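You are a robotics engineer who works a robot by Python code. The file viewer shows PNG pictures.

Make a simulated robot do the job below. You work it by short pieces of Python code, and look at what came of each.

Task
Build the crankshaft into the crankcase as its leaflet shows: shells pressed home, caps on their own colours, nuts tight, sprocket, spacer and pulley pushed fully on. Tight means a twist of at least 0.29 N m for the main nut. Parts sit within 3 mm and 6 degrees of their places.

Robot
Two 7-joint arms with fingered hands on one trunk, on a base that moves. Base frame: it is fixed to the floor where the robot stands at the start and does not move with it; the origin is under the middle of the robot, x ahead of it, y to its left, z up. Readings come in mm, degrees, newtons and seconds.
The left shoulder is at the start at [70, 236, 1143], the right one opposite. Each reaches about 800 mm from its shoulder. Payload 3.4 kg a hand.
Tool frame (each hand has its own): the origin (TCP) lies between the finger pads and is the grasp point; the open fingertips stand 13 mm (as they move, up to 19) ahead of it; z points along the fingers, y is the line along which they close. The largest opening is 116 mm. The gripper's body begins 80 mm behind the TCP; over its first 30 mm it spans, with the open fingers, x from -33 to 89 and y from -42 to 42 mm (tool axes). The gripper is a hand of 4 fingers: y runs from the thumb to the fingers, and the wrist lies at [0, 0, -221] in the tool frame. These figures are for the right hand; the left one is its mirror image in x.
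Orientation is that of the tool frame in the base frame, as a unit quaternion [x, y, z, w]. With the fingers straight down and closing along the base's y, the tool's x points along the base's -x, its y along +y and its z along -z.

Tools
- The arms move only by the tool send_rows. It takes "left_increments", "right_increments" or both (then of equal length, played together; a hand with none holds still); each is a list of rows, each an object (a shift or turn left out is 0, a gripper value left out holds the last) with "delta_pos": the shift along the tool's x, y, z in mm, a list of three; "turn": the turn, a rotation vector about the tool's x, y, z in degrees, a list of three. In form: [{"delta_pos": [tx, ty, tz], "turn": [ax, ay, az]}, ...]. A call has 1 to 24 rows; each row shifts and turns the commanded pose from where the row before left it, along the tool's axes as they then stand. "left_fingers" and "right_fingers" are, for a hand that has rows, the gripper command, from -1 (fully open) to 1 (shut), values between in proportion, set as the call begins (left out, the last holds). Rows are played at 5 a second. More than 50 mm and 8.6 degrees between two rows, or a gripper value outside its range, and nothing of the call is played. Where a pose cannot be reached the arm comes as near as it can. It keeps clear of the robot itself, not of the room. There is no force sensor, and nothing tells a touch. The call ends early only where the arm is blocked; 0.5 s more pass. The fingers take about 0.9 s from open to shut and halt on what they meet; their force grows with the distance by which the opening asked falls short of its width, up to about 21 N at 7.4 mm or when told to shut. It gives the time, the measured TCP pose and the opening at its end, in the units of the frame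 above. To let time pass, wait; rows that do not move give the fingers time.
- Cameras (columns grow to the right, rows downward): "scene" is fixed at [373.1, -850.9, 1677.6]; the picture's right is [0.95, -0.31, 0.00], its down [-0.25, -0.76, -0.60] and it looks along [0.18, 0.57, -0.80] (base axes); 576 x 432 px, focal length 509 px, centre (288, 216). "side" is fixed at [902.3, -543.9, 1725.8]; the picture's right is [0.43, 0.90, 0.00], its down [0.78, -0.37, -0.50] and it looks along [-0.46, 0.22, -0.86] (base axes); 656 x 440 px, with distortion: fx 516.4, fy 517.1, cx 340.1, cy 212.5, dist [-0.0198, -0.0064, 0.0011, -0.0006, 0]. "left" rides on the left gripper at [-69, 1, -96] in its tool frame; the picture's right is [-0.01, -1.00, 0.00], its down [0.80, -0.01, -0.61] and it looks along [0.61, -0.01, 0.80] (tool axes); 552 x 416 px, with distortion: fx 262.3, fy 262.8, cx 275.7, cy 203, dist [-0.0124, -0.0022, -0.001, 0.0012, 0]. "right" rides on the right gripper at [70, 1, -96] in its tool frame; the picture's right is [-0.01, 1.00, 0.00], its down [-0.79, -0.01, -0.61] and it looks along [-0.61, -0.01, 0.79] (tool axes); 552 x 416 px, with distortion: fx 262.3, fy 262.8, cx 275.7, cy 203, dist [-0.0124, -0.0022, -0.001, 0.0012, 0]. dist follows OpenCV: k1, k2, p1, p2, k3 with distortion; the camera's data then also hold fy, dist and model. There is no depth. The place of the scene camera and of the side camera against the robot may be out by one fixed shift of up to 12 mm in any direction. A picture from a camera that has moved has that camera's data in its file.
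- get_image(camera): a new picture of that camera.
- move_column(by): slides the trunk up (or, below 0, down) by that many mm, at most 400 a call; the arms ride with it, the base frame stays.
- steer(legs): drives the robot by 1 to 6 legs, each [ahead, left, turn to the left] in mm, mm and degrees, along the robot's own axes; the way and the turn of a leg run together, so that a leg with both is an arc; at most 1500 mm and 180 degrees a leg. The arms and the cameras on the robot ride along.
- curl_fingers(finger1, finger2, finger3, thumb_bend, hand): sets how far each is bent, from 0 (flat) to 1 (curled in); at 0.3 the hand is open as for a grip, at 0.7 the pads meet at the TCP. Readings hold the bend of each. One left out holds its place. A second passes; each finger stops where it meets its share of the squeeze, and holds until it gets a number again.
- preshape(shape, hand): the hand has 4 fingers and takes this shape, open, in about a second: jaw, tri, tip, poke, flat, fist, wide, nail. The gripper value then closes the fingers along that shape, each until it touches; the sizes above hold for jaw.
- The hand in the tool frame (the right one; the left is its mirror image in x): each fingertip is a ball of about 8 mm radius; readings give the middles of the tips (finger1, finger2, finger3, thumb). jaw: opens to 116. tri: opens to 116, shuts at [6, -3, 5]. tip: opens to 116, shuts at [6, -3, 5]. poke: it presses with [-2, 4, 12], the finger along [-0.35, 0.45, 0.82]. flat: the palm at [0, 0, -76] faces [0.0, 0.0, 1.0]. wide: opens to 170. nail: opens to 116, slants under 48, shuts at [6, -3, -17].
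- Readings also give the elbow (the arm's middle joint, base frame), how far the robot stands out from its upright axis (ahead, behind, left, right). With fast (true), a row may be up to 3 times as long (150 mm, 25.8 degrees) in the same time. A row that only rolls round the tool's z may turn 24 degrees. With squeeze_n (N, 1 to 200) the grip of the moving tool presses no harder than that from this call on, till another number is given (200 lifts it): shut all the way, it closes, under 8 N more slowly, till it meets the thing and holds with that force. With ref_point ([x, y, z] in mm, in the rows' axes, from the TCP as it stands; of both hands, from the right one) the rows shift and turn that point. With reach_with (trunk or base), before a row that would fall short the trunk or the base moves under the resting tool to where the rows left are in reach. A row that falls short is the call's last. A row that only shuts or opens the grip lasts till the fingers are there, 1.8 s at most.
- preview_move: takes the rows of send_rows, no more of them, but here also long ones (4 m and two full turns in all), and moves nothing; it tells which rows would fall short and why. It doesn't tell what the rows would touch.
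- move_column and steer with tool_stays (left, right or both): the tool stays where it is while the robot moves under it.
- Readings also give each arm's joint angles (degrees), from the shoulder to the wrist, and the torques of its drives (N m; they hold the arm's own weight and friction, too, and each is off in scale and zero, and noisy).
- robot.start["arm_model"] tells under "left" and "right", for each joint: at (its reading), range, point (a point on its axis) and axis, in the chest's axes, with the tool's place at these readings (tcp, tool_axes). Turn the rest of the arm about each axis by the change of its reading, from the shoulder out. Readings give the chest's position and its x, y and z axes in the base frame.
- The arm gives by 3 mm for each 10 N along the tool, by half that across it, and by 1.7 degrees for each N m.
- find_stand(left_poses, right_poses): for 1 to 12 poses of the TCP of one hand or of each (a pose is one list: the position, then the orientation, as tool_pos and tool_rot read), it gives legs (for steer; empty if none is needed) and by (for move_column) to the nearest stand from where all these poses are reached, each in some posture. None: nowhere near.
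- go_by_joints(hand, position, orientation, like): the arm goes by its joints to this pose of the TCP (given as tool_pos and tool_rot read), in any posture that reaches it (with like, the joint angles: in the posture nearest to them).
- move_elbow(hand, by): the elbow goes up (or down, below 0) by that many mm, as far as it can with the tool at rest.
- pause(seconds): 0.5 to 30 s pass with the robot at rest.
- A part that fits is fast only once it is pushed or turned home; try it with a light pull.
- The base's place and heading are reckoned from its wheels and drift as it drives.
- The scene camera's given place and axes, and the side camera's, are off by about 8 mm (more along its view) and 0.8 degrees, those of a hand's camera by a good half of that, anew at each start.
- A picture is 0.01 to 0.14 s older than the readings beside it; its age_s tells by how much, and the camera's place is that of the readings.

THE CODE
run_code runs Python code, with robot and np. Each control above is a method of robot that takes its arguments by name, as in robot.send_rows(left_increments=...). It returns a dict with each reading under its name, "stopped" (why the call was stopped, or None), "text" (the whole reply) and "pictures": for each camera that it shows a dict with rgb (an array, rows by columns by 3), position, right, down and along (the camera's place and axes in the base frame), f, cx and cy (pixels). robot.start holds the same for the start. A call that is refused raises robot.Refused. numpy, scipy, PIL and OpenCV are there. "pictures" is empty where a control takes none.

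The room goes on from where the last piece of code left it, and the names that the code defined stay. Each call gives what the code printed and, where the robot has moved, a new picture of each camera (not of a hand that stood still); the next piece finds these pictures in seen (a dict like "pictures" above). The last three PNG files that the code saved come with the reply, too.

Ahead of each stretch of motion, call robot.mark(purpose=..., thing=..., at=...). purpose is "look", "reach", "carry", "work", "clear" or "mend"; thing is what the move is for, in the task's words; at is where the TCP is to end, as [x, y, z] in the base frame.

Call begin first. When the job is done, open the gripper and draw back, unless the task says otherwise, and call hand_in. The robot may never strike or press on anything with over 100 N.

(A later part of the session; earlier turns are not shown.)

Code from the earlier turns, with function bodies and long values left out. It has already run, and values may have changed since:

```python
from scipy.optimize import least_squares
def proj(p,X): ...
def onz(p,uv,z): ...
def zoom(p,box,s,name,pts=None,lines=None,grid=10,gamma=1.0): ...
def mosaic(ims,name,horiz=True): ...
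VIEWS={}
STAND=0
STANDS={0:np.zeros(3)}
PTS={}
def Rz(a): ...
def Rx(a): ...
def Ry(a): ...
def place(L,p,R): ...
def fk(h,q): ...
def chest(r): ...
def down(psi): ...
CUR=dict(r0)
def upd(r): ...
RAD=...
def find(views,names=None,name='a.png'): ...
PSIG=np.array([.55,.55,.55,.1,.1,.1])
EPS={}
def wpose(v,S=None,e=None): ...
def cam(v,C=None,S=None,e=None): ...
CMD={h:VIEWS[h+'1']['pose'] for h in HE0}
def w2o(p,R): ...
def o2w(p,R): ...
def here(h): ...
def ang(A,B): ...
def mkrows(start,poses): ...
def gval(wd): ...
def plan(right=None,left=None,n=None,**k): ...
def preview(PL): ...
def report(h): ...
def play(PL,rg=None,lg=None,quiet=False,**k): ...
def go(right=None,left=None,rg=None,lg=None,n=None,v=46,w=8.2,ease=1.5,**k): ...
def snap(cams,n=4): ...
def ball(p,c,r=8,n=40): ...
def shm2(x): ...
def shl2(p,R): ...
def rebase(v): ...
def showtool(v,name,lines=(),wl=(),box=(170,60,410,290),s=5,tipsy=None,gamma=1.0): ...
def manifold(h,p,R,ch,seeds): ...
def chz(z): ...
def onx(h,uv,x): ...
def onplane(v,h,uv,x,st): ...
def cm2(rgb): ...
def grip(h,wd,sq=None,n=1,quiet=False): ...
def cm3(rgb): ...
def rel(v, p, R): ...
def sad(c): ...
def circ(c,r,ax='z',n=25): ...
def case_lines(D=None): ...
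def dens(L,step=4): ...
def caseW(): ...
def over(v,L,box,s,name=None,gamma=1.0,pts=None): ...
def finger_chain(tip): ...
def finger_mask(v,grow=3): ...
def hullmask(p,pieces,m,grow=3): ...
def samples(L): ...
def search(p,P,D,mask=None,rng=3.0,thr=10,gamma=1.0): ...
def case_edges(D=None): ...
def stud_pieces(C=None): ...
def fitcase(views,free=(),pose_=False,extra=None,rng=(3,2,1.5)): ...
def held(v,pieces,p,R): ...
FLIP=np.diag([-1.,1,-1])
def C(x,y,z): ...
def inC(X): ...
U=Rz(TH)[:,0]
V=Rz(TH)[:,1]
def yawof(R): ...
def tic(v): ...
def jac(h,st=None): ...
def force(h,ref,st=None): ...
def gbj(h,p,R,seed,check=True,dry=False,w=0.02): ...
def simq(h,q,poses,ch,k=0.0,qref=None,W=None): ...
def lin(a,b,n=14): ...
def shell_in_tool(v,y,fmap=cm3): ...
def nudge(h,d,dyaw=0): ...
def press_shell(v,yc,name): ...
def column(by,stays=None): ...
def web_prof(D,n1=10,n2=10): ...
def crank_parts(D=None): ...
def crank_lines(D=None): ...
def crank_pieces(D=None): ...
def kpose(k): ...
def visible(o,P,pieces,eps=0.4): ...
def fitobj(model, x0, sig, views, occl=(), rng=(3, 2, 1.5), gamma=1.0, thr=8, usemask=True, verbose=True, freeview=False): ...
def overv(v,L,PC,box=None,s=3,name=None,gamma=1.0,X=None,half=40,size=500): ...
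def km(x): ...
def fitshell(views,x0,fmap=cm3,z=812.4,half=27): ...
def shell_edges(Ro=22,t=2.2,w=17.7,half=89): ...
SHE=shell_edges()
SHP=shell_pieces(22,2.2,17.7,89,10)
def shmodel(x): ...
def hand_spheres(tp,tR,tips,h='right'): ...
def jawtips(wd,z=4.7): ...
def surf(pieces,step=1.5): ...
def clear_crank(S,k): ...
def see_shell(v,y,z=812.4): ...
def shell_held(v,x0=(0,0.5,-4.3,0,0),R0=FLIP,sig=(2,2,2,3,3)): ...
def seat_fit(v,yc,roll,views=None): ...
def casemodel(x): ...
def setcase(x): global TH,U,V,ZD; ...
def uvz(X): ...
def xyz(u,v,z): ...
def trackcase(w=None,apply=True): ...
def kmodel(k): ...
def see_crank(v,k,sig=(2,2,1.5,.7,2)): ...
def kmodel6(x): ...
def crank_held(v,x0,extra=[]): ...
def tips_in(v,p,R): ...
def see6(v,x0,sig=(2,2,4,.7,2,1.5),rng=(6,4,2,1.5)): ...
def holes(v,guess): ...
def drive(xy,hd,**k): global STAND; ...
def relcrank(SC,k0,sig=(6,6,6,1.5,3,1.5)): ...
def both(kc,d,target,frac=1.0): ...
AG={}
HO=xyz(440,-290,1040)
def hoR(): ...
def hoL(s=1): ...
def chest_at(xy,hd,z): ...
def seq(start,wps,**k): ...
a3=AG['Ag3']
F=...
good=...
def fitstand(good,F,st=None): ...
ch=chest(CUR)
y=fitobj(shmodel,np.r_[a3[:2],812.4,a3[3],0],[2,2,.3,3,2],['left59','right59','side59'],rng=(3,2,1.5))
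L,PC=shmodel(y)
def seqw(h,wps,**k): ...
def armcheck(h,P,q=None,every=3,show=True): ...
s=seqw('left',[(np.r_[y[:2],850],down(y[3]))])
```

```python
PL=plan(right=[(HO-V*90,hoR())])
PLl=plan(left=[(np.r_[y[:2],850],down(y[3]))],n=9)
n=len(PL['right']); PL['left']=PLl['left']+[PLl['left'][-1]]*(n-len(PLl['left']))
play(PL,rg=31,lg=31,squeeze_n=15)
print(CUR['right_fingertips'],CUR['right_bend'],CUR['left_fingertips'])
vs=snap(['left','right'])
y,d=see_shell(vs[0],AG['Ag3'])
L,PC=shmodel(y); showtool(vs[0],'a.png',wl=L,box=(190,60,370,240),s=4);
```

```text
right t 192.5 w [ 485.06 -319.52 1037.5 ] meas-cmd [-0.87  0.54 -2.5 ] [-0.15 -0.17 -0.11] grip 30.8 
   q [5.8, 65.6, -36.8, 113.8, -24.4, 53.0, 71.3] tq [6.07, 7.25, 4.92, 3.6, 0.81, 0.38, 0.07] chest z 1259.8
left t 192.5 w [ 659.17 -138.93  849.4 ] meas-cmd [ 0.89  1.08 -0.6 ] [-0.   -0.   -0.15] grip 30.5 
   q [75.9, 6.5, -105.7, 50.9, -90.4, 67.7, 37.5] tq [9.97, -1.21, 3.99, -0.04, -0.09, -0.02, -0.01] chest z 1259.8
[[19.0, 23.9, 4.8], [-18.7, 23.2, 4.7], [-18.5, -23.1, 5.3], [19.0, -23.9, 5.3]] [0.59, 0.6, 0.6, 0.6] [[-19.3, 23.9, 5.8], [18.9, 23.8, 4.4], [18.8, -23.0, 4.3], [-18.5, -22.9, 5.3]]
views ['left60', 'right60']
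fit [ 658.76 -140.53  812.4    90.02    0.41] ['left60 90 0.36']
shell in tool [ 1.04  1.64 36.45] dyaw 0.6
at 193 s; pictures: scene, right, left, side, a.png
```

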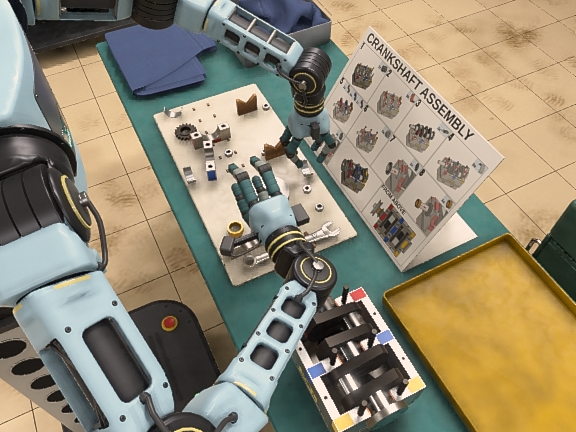

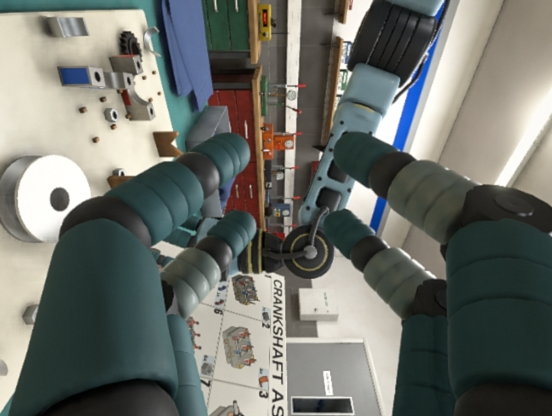

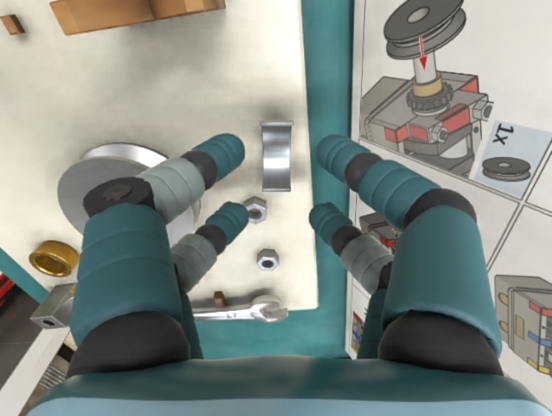

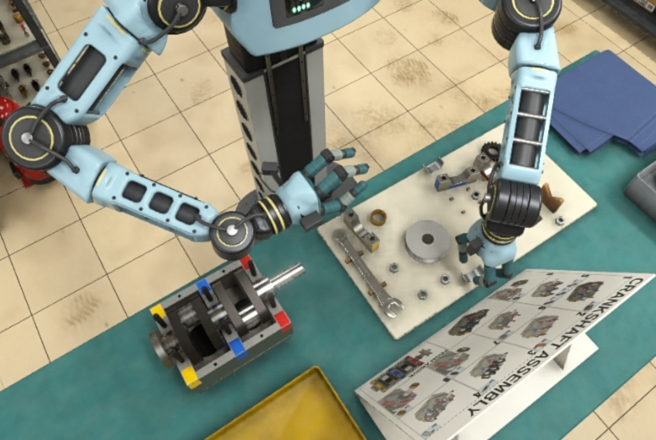

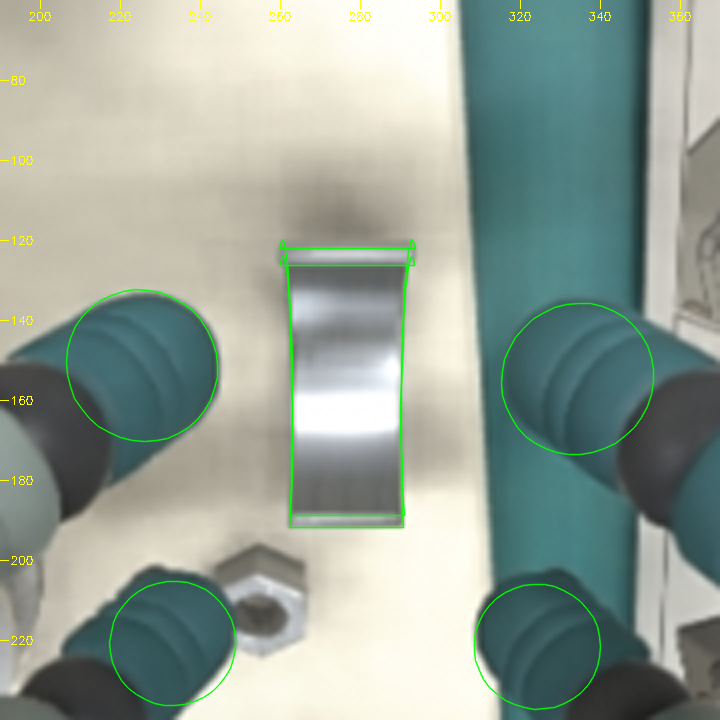

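```python
print(CUR['right_shape'])
p,R=nudge('left',d+[0,0,4.4],0.6)
go(left=[(p+[0,0,20],R,25),(p,R,10)],ease=1)
v=snap(['left'])[0]; y,d=see_shell(v,y)
L,PC=shmodel(y); showtool(v,'a.png',wl=L,box=(190,90,370,270),s=4);
```

```text
tip
left t 193.8 w [ 657.55 -140.2   807.2 ] meas-cmd [ 0.92  0.82 -1.95] [-0.    0.16 -0.1 ] grip 30.5 
   q [70.6, 1.9, -106.3, 41.2, -90.8, 64.4, 34.0] tq [9.43, -2.48, 2.92, 0.2, -0.16, -0.07, 0.04] chest z 1259.8
views ['left61']
fit [ 658.13 -139.83  811.82   89.78    0.01] ['left61 80 0.33']
shell in tool [-0.87 -0.59 -4.36] dyaw -0.1
at 194 s; pictures: scene, left, side, a.png
```

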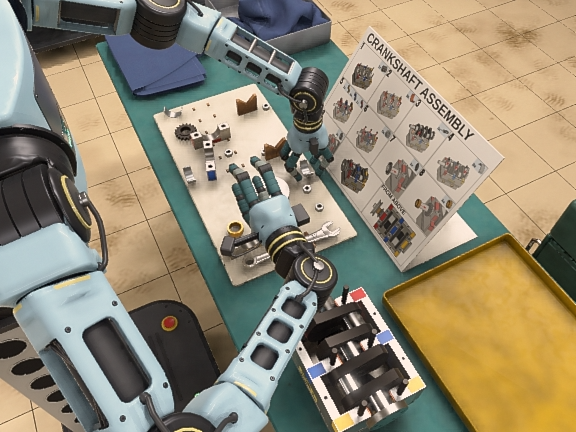

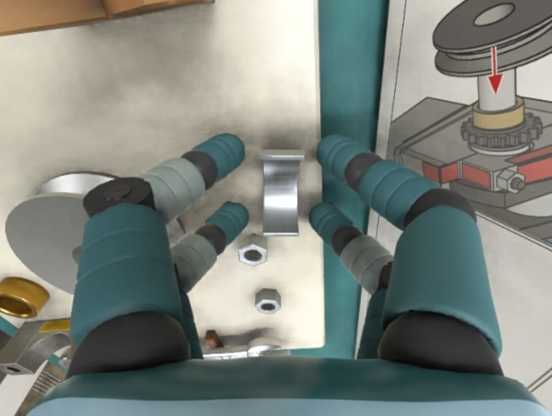

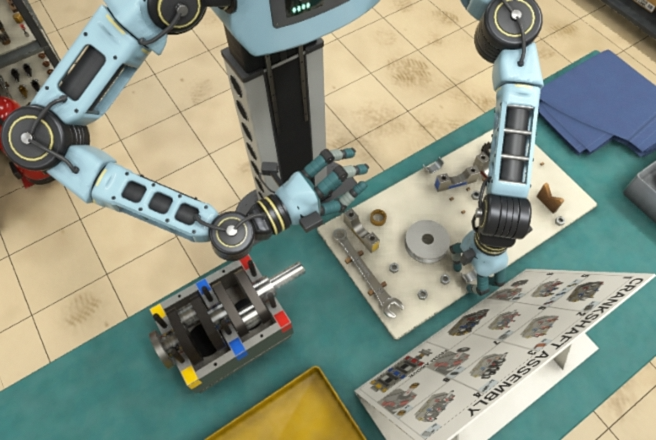

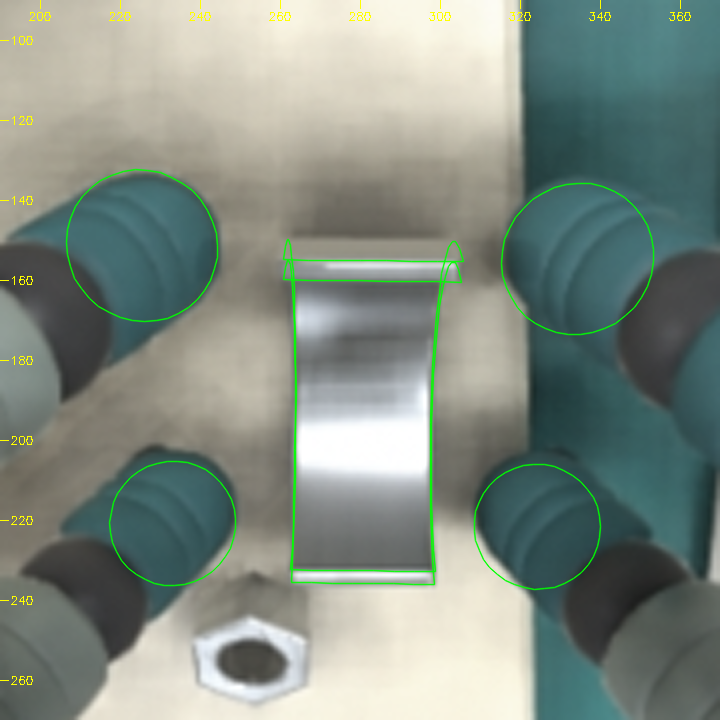

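```python
go(left=[nudge('left',[-0.7,-0.4,0])],ease=0.01,quiet=True)
grip('left',13,sq=3,n=2)
v=snap(['left'])[0]; x,(L,PC)=shell_held(v)
showtool(v,'a.png',wl=L,box=(190,90,370,270),s=4);
```

```text
left t 195.3 w [ 656.46 -139.99  806.6 ] meas-cmd [-0.57  0.32 -2.55] [-0.  -0.  -0.1] grip 17.8 
   q [70.6, 2.1, -106.3, 41.5, -90.9, 64.3, 34.1] tq [9.72, -2.27, 3.35, 0.09, -0.08, -0.02, 0.02] chest z 1259.8
   tips [[-18.5, 15.2, 4.2], [18.6, 16.0, 3.2], [18.5, -15.3, 4.0], [-19.6, -16.4, 3.5]]
views ['left62']
fit [ 3.07 -0.05 -0.49 -1.24  4.38] ['left62 45 0.24']
at 195 s; pictures: scene, left, side, a.png
```

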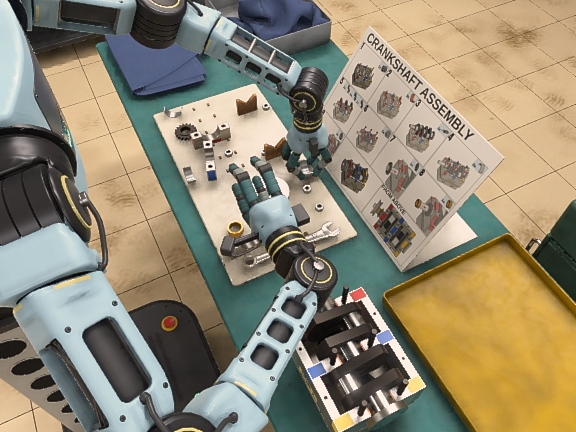

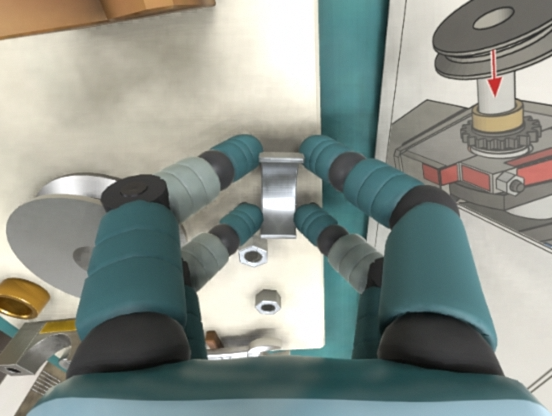

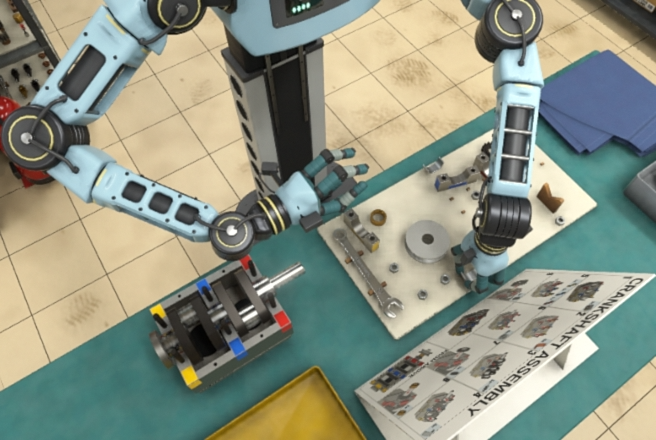

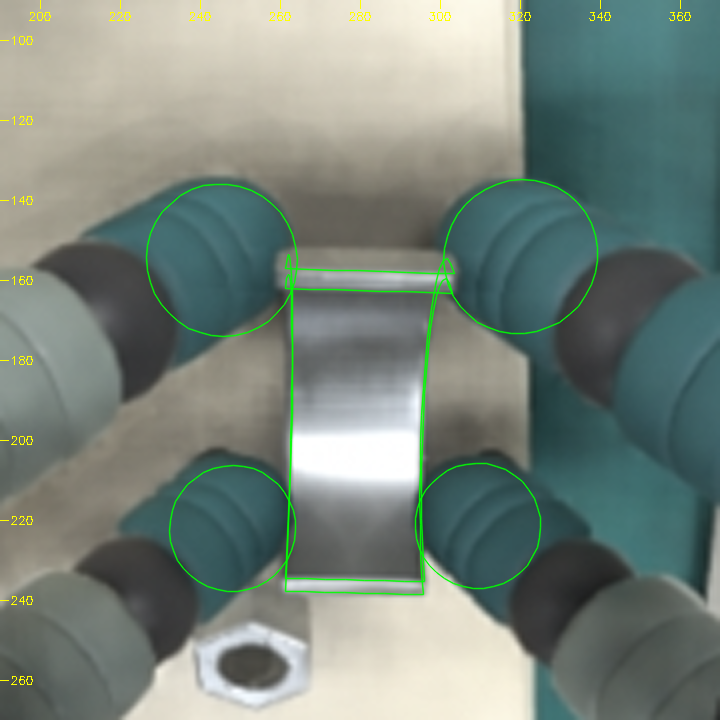

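```python
HL=HO-U*19+V*17
robot.mark(purpose='carry',thing='silver shell',at=HL.tolist())
p,R=here('left')
PL=plan(left=[(p+[0,0,20],R,15),(p+[0,0,70],R,40),(HL,hoL(1))]); Q=armcheck('left',PL['left'])
play(PL); print(CUR['left_fingertips'])
vs=snap(['left','right'])
x,(L,PC)=shell_held(vs[0],x0=(0,0,-4.3,0,0),sig=(.7,1,.7,2,2))
mosaic([showtool(vs[0],None,wl=L,box=(190,90,370,270),s=4),showtool(vs[1],None,wl=L,box=(190,30,370,210),s=4)],'a.png');
```

```text
0 [  71    2 -106   42  -91   65   34] elbow [ 410  -62 1164] wrist [ 634 -224 1035] tcp [ 633 -224  814]
3 [  79   10 -103   57  -87   72   41] elbow [ 420  -24 1201] wrist [ 636 -216 1105] tcp [ 626 -226  884]
6 [ 77  19 -95  63 -74  75  49] elbow [ 412   17 1196] wrist [ 640 -171 1120] tcp [ 586 -235  915]
9 [ 72  29 -89  73 -61  73  59] elbow [ 391   64 1182] wrist [ 622 -122 1114] tcp [ 545 -244  946]
12 [ 64  41 -83  86 -49  65  67] elbow [ 354  111 1163] wrist [ 580  -81 1092] tcp [ 505 -254  977]
15 [ 52  52 -79 101 -35  52  71] elbow [ 305  151 1147] wrist [ 513  -55 1065] tcp [ 464 -263 1007]
18 [ 36  60 -72 117 -19  37  65] elbow [ 250  177 1136] wrist [ 430  -51 1042] tcp [ 425 -272 1037]
19 [ 34  61 -71 118 -16  35  64] elbow [ 244  179 1134] wrist [ 419  -52 1040] tcp [ 421 -273 1040]
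left t 200.7 w [ 451.06 -216.88 1038.  ] meas-cmd [-1.49 -0.25 -2.  ] [-0.08 -0.01  0.05] grip 17.6 
   q [32.5, 60.8, -70.1, 118.2, -16.9, 35.7, 63.9] tq [4.57, 3.83, 4.15, 5.86, 0.49, 0.2, 0.04] chest z 1259.8
[[-18.5, 15.2, 4.2], [18.6, 16.0, 3.2], [18.5, -15.3, 4.0], [-19.6, -16.4, 3.5]]
views ['left63', 'right63']
fit [ 0.6   0.06 -4.17 -1.07  1.33] ['left63 46 0.18']
at 201 s; pictures: scene, left, side, a.png
```

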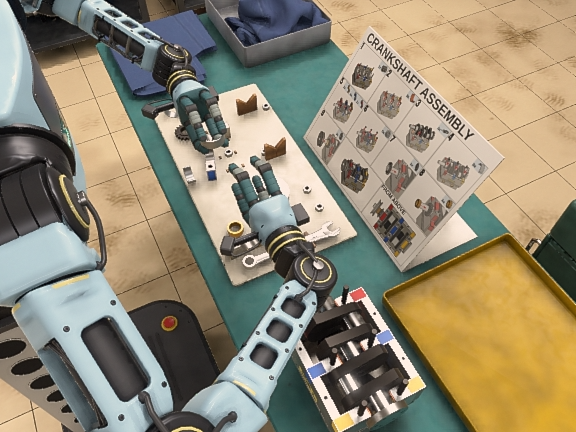

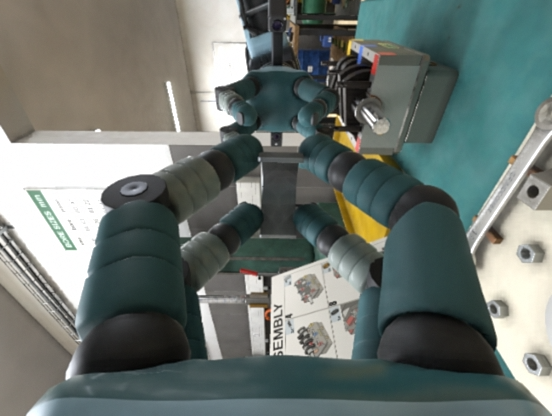

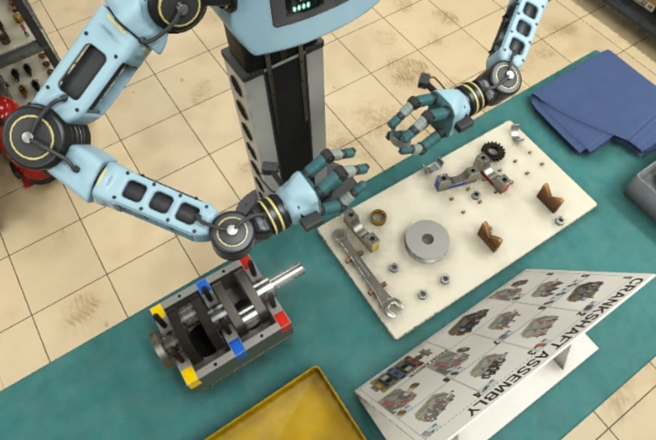

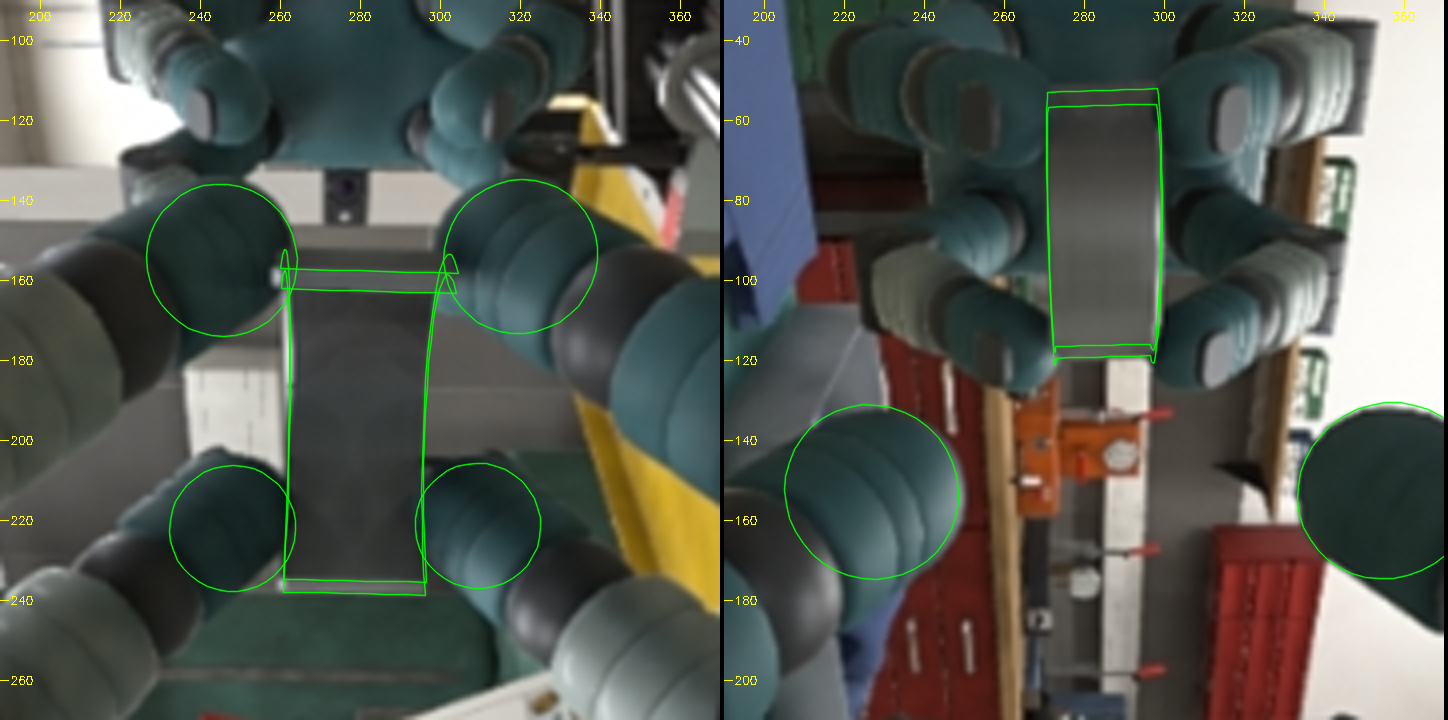

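```python
def curl(h,f1=None,f2=None,f3=None,th=None):
    k={n:float(x) for n,x in zip(('finger1','finger2','finger3','thumb_bend'),(f1,f2,f3,th)) if x is not None}
    r=upd(robot.curl_fingers(hand=h,**k)); print('curl t',CUR['clock'],CUR[h+'_bend'],CUR[h+'_fingertips'],CUR[h+'_grip_width']); return r
def shell_in_left(vs,x0=(0,0,-4.3,0,0),sig=(.7,1,.7,2,2),free=True):
    def m(x):
        tp,tR=wpose(vs[0]); R=tR@FLIP@Rz(x[3])@Ry(x[4]); return place(SHE,tp+tR@x[:3],R),place(SHP,tp+tR@x[:3],R)
    x=fitobj(m,x0,sig,vs[:1],rng=(3,2,1.5))
    tp,tR=wpose(vs[0]); return x,tp+tR@x[:3],tR@FLIP@Rz(x[3])@Ry(x[4])
x,sp,sR=shell_in_left(vs)
crown=sp-sR[:,2]*20.7
robot.mark(purpose='reach',thing='silver shell',at=(crown-hoR()@[19,0,4.7]).tolist())
curl('right',f2=0.1,f3=0.1)
p,R=rel(vs[1],crown-hoR()@[19,0,4.7],hoR())
PL=plan(right=[(p-V*20,R,40),(p,R,12)],ease=1); print(len(PL['right']))
r=robot.preview_move(right_increments=mkrows(CMD['right'],PL['right'])); print(r['text'])
```

```text
fit [ 0.6   0.06 -4.16 -1.06  1.34] ['left63 46 0.18']
curl t 203.0 [0.59, 0.25, 0.24, 0.6] [[19.0, 23.9, 4.8], [-18.7, 70.7, 1.4], [-18.7, -72.3, 0.0], [19.0, -23.9, 5.3]] 31.9
5
every row is in reach
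right fingertips at the last pose, as now bent (base frame): [[457.0, -232.0, 1061.0], [495.0, -230.0, 1108.0], [495.0, -230.0, 965.0], [457.0, -231.0, 1013.0]]
at 203 s; pictures: scene, side
```

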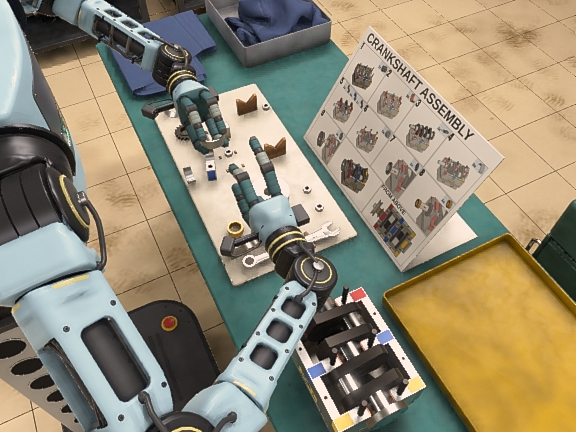

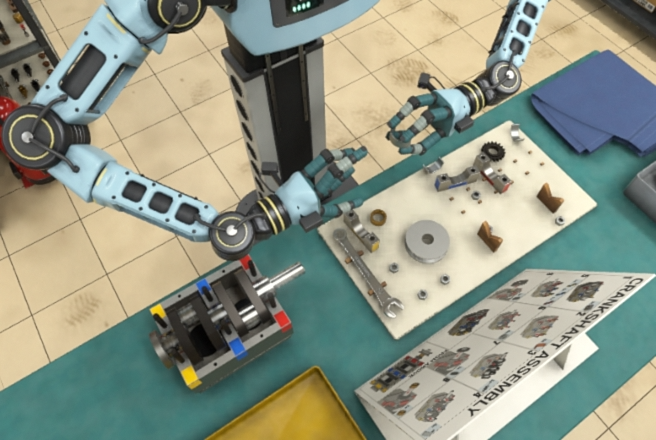

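```python
play(PL); print(CUR['right_bend'],CUR['right_fingertips'])
vs=snap(['left','right'])
x,sp,sR=shell_in_left(vs,x0=x)
L,PC=place(SHE,sp,sR),place(SHP,sp,sR)
tp,tR=wpose(vs[1]); print('crown in right tool',tR.T@(sp-sR[:,2]*20.7-tp))
def wballs(v,w): 
    tp,tR=wpose(w); return [ball(cam(v),tp+tR@np.array(c)) for c in VIEWS[w]['tips']]
mosaic([showtool(vs[0],None,wl=L+wballs(vs[0],vs[1]),box=(190,90,370,270),s=4),showtool(vs[1],None,wl=L+wballs(vs[1],vs[0]),box=(190,60,370,240),s=4)],'a.png');
```

```text
right t 204.7 w [ 477.84 -234.53 1039.6 ] meas-cmd [0.59 0.85 0.26] [-0.1  -0.3  -0.01] grip 31.9 
   q [16.0, 53.3, -47.5, 114.7, -36.1, 42.2, 80.2] tq [7.3, 3.89, 4.19, 4.14, 0.69, 0.21, 0.07] chest z 1259.8
[0.59, 0.1, 0.1, 0.6] [[19.0, 23.9, 4.8], [-19.0, 84.3, -4.9], [-19.3, -83.9, -5.3], [19.0, -23.9, 5.3]]
views ['left64', 'right64']
fit [ 0.96  0.04 -3.77 -0.88  1.45] ['left64 43 0.13']
crown in right tool [21.3  -2.01  4.66]
at 205 s; pictures: scene, right, side, a.png
```

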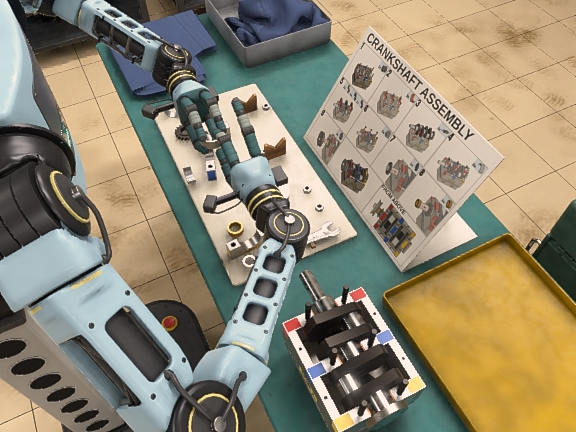

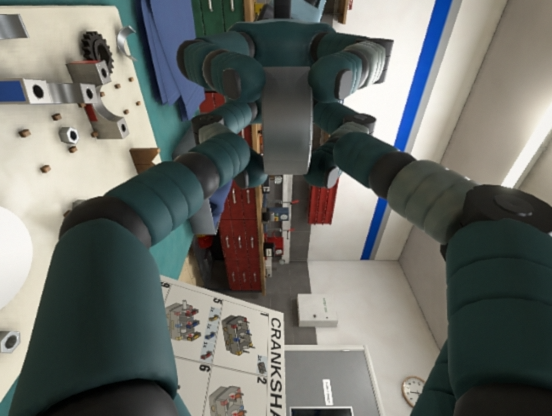

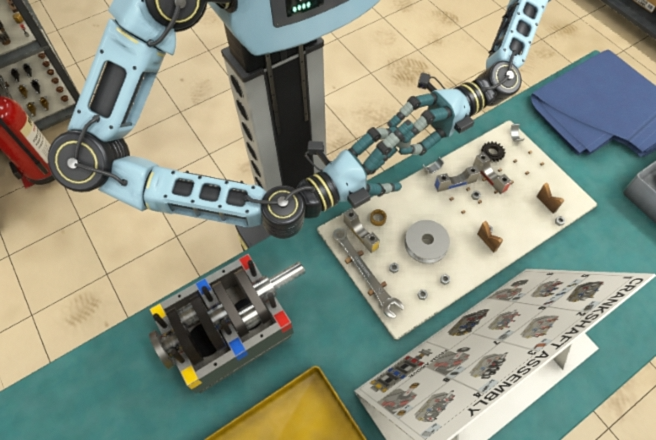

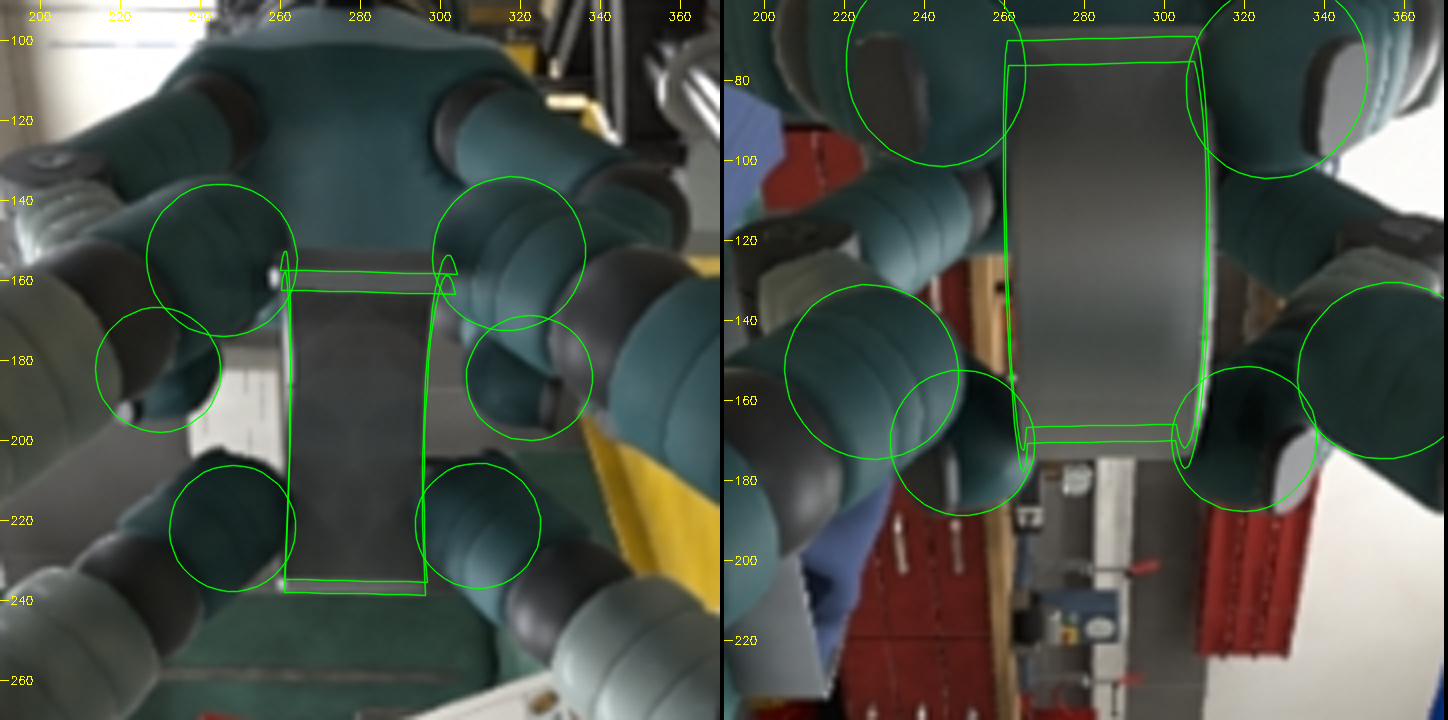

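```python
print([np.round(l[[0,-1]],1).tolist() for l in SHE])
mosaic([zoom(cam(vs[1]),(235,50,335,200),7,None,gamma=0.6),zoom(cam(vs[0]),(215,120,345,270),7,None,gamma=0.6)],'a.png');
```

```text
[[[-22.0, -8.8, -0.4], [22.0, -8.8, -0.4]], [[-22.0, 8.8, -0.4], [22.0, 8.8, -0.4]], [[-19.8, -8.8, -0.3], [19.8, -8.8, -0.3]], [[-19.8, 8.8, -0.3], [19.8, 8.8, -0.3]], [[-22.0, -8.8, -0.4], [-22.0, 8.8, -0.4]], [[-19.8, -8.8, -0.3], [-19.8, 8.8, -0.3]], [[22.0, -8.8, -0.4], [22.0, 8.8, -0.4]], [[19.8, -8.8, -0.3], [19.8, 8.8, -0.3]]]
at 205 s; pictures: a.png
```

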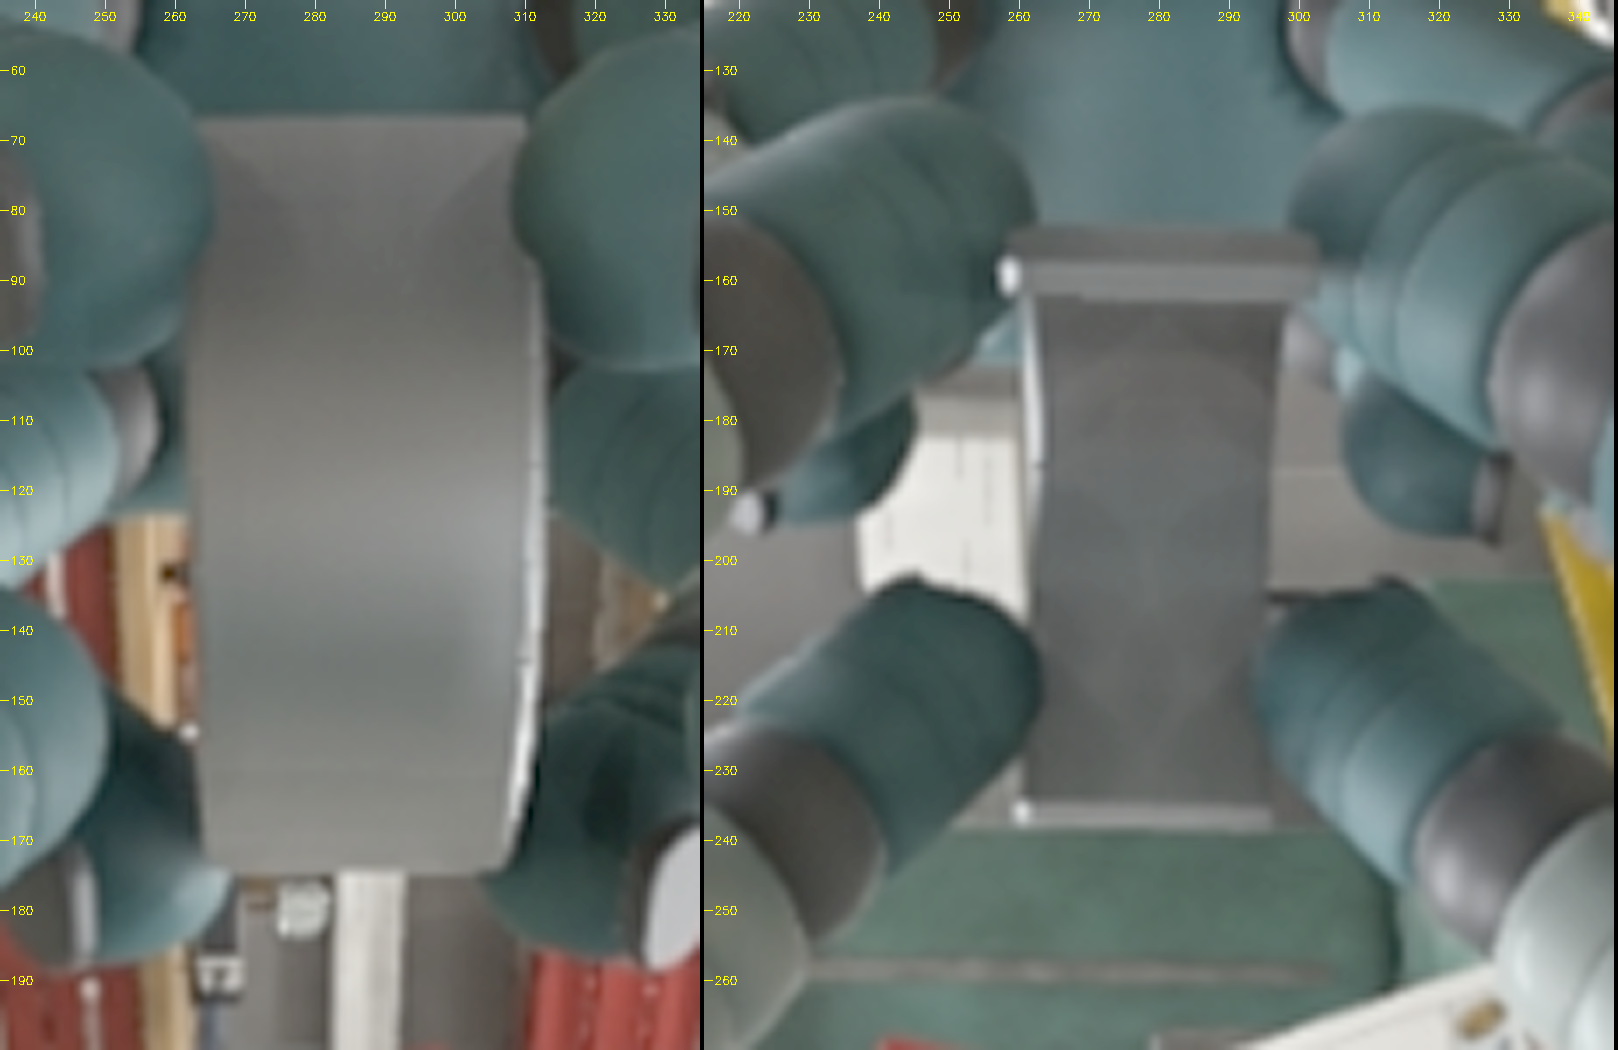

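```python
go(right=[nudge('right',[2.0,-1.4,2.0])],ease=0.01,quiet=True)
curl('right',f1=0.72,th=0.72)
vs=snap(['left','right']); print(CUR['left_fingertips'],CUR['left_grip_width'])
mosaic([zoom(cam(vs[1]),(215,50,365,200),5,None,gamma=0.6),zoom(cam(vs[0]),(205,110,355,260),5,None,gamma=0.6)],'a.png');
```

```text
curl t 206.9 [0.65, 0.1, 0.1, 0.79] [[18.8, 14.5, 4.8], [-19.0, 84.3, -4.9], [-19.3, -83.9, -5.3], [18.1, 3.4, -1.6]] 0.1
views ['left65', 'right65']
[[-18.7, 13.0, 3.6], [19.3, 11.3, 2.5], [18.8, -12.6, 3.0], [-19.3, -12.3, 2.8]] 16.5
at 208 s; pictures: scene, right, left, side, a.png
```

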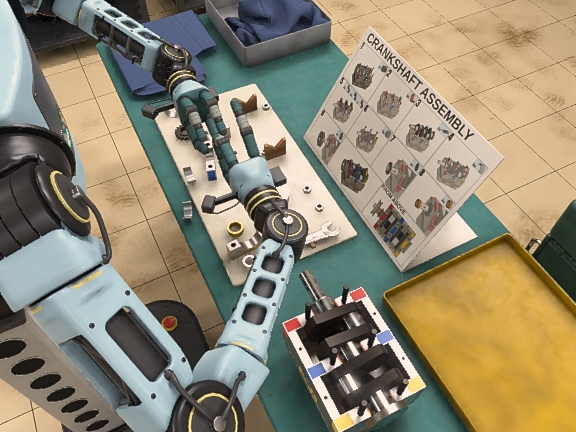

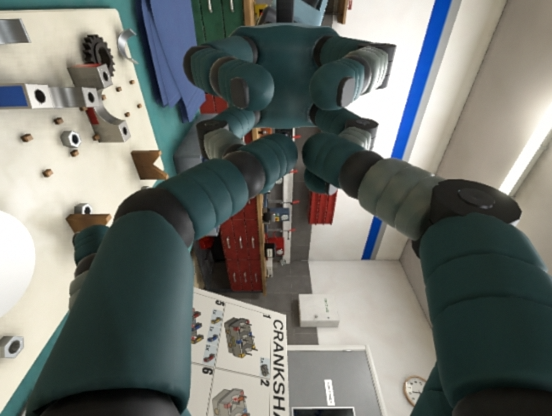

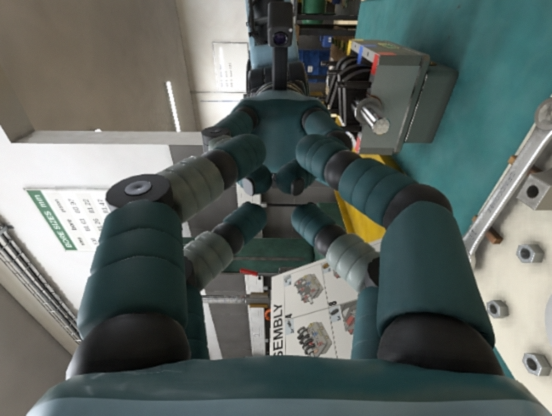

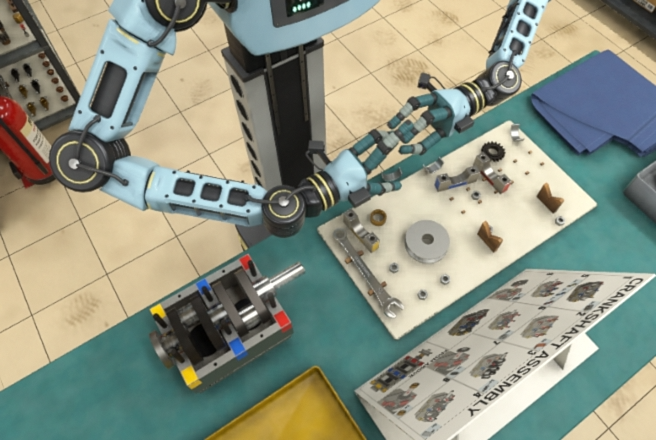

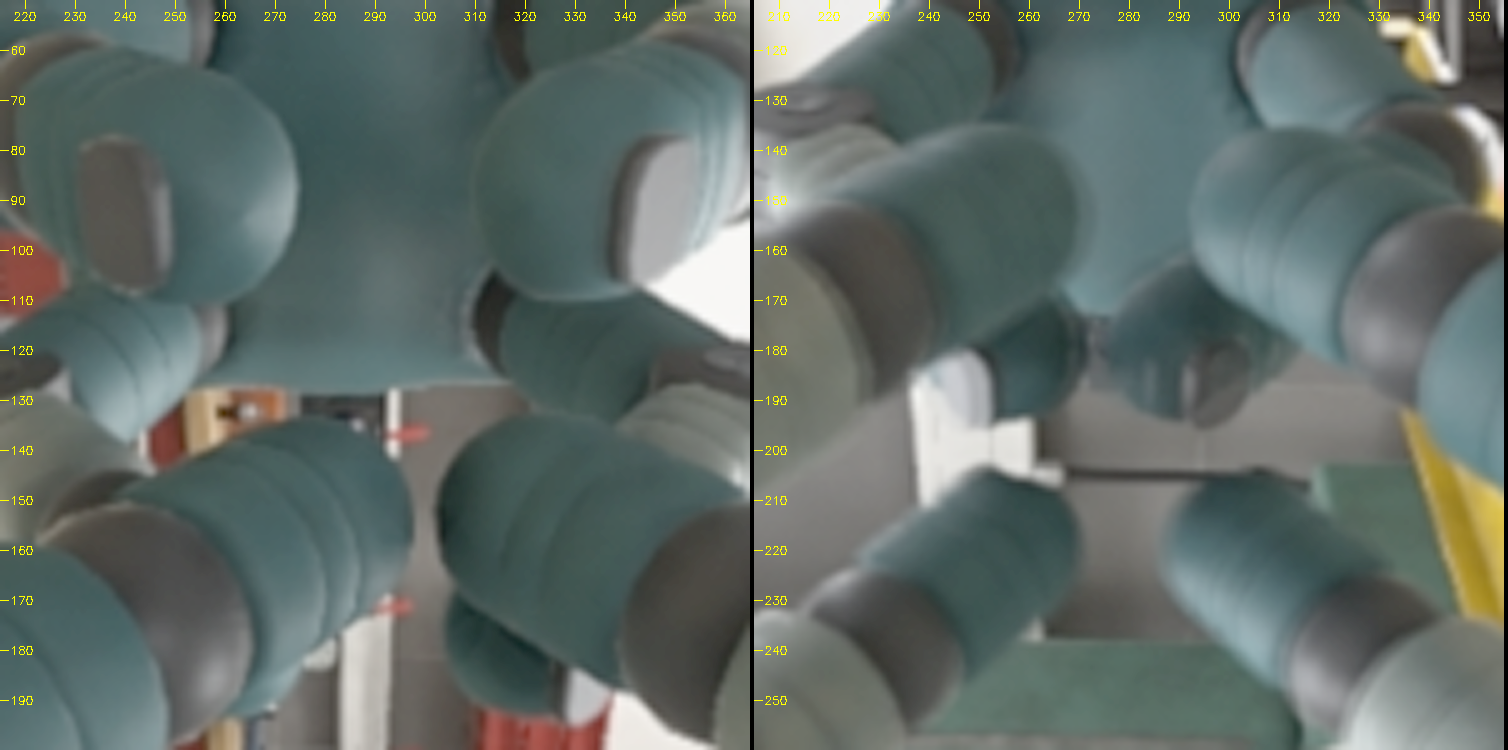

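```python
vs=snap(['scene','side','left','right'])
mosaic([zoom(cam(vs[0]),(140,150,260,270),6,None),zoom(cam(vs[1]),(340,120,460,240),6,None)],'a.png');
print(uvz(onz(cam(vs[0]),(187,211),795)), CUR['clock'])
```

```text
views ['scene66', 'side66', 'left66', 'right66']
[ 352.57 -212.57  795.  ] 206.9
at 208 s; pictures: a.png
```

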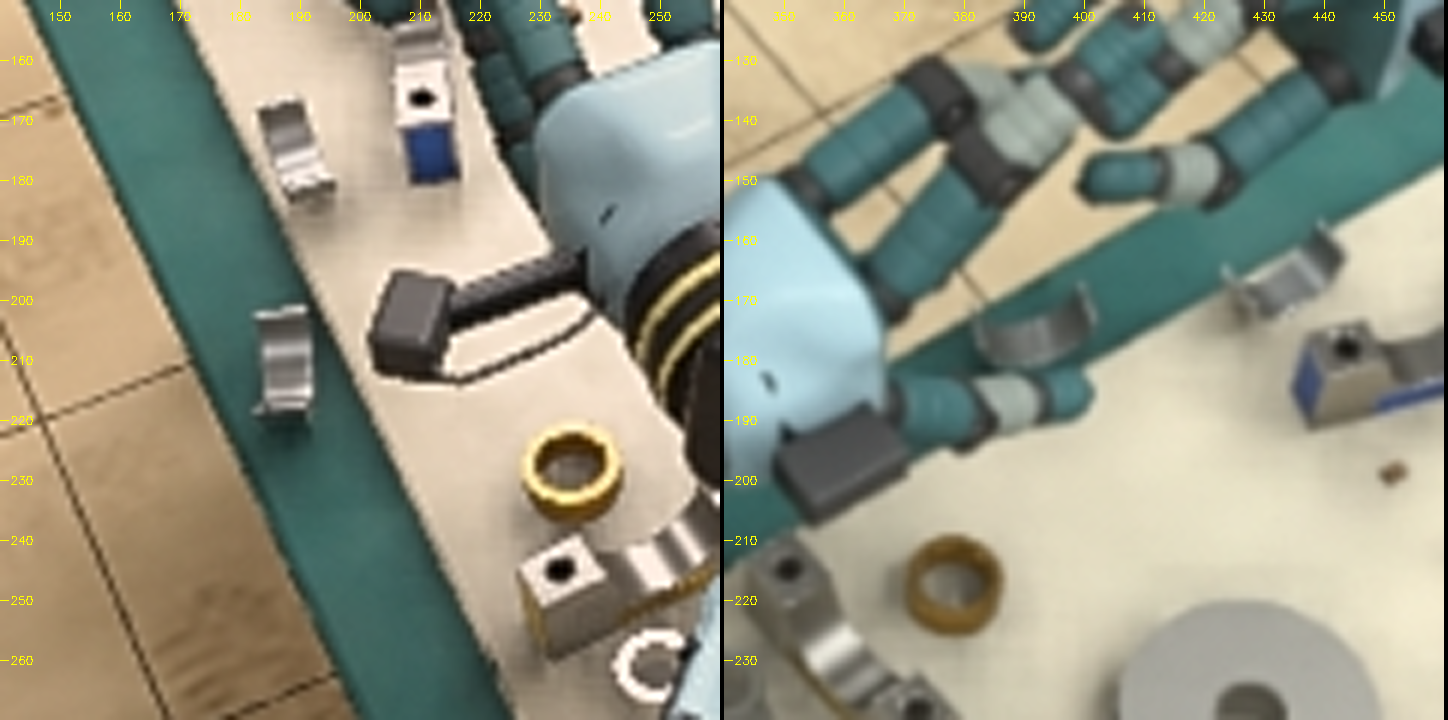

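```python
x0=onz(cam('scene66'),(187.5,210),803); print(x0)
y=fitobj(shmodel,np.r_[x0[:2],808.5,75,0],[5,5,1,10,3],['scene66','side66'],rng=(4,3,2,1.5),usemask=False)
L,PC=shmodel(y); mosaic([overv(v,L,PC,X=y[:3],half=45,size=500) for v in ['scene66','side66']],'a.png'); print(uvz(y[:3]))
print([uvz(PTS[n]) for n in ('trayNL','trayNR')])
```

```text
[ 378.61 -169.35  803.  ]
fit [ 376.38 -167.86  800.34   75.27   -0.15] ['scene66 83 0.24', 'side66 70 0.34']
[ 351.63 -214.94  800.34]
[array([375.1 , 116.04, 786.25]), array([ 377.1 , -422.38,  788.47])]
at 208 s; pictures: a.png
```

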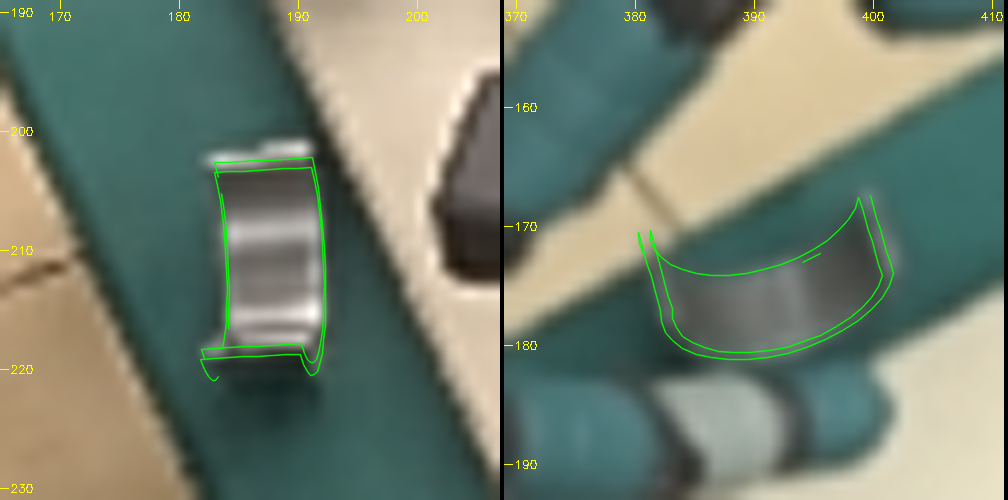

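```python
ys={}
for n,y0 in [('Ag1',AG['Ag1']),('fallen',np.r_[y[:2],802.5,75,0])]:
    ys[n]=fitobj(shmodel,np.r_[y0[:4],0],[5,5,5,10,1],['scene66','side66'],rng=(1.5,1.2,1),usemask=False)
ims=[]
for n in ys:
    L,PC=shmodel(ys[n]); ims+=[overv(v,L,PC,X=ys[n][:3],half=40,size=380) for v in ['scene66','side66']]
mosaic(ims,'a.png')
def edge(u,z,v0=-430,v1=120): return np.array([xyz(u,v,z) for v in np.linspace(v0,v1,30)])
print(PTS['trayNL'],PTS['trayNR'],PTS['trayFR'])
mosaic([zoom(cam('left63'),(400,20,552,260),4,None),zoom(cam('left59'),(0,0,160,240),4,None)],'b.png');
```

```text
fit [402.49 -76.94 810.33  93.74  -0.32] ['scene66 90 0.23', 'side66 71 0.38']
fit [ 376.45 -168.03  800.36   75.51   -0.1 ] ['scene66 83 0.24', 'side66 70 0.37']
[357.03 163.38 786.25] [ 428.36 -370.29  788.47] [ 704.35 -332.8   788.61]
at 208 s; pictures: a.png, b.png
```

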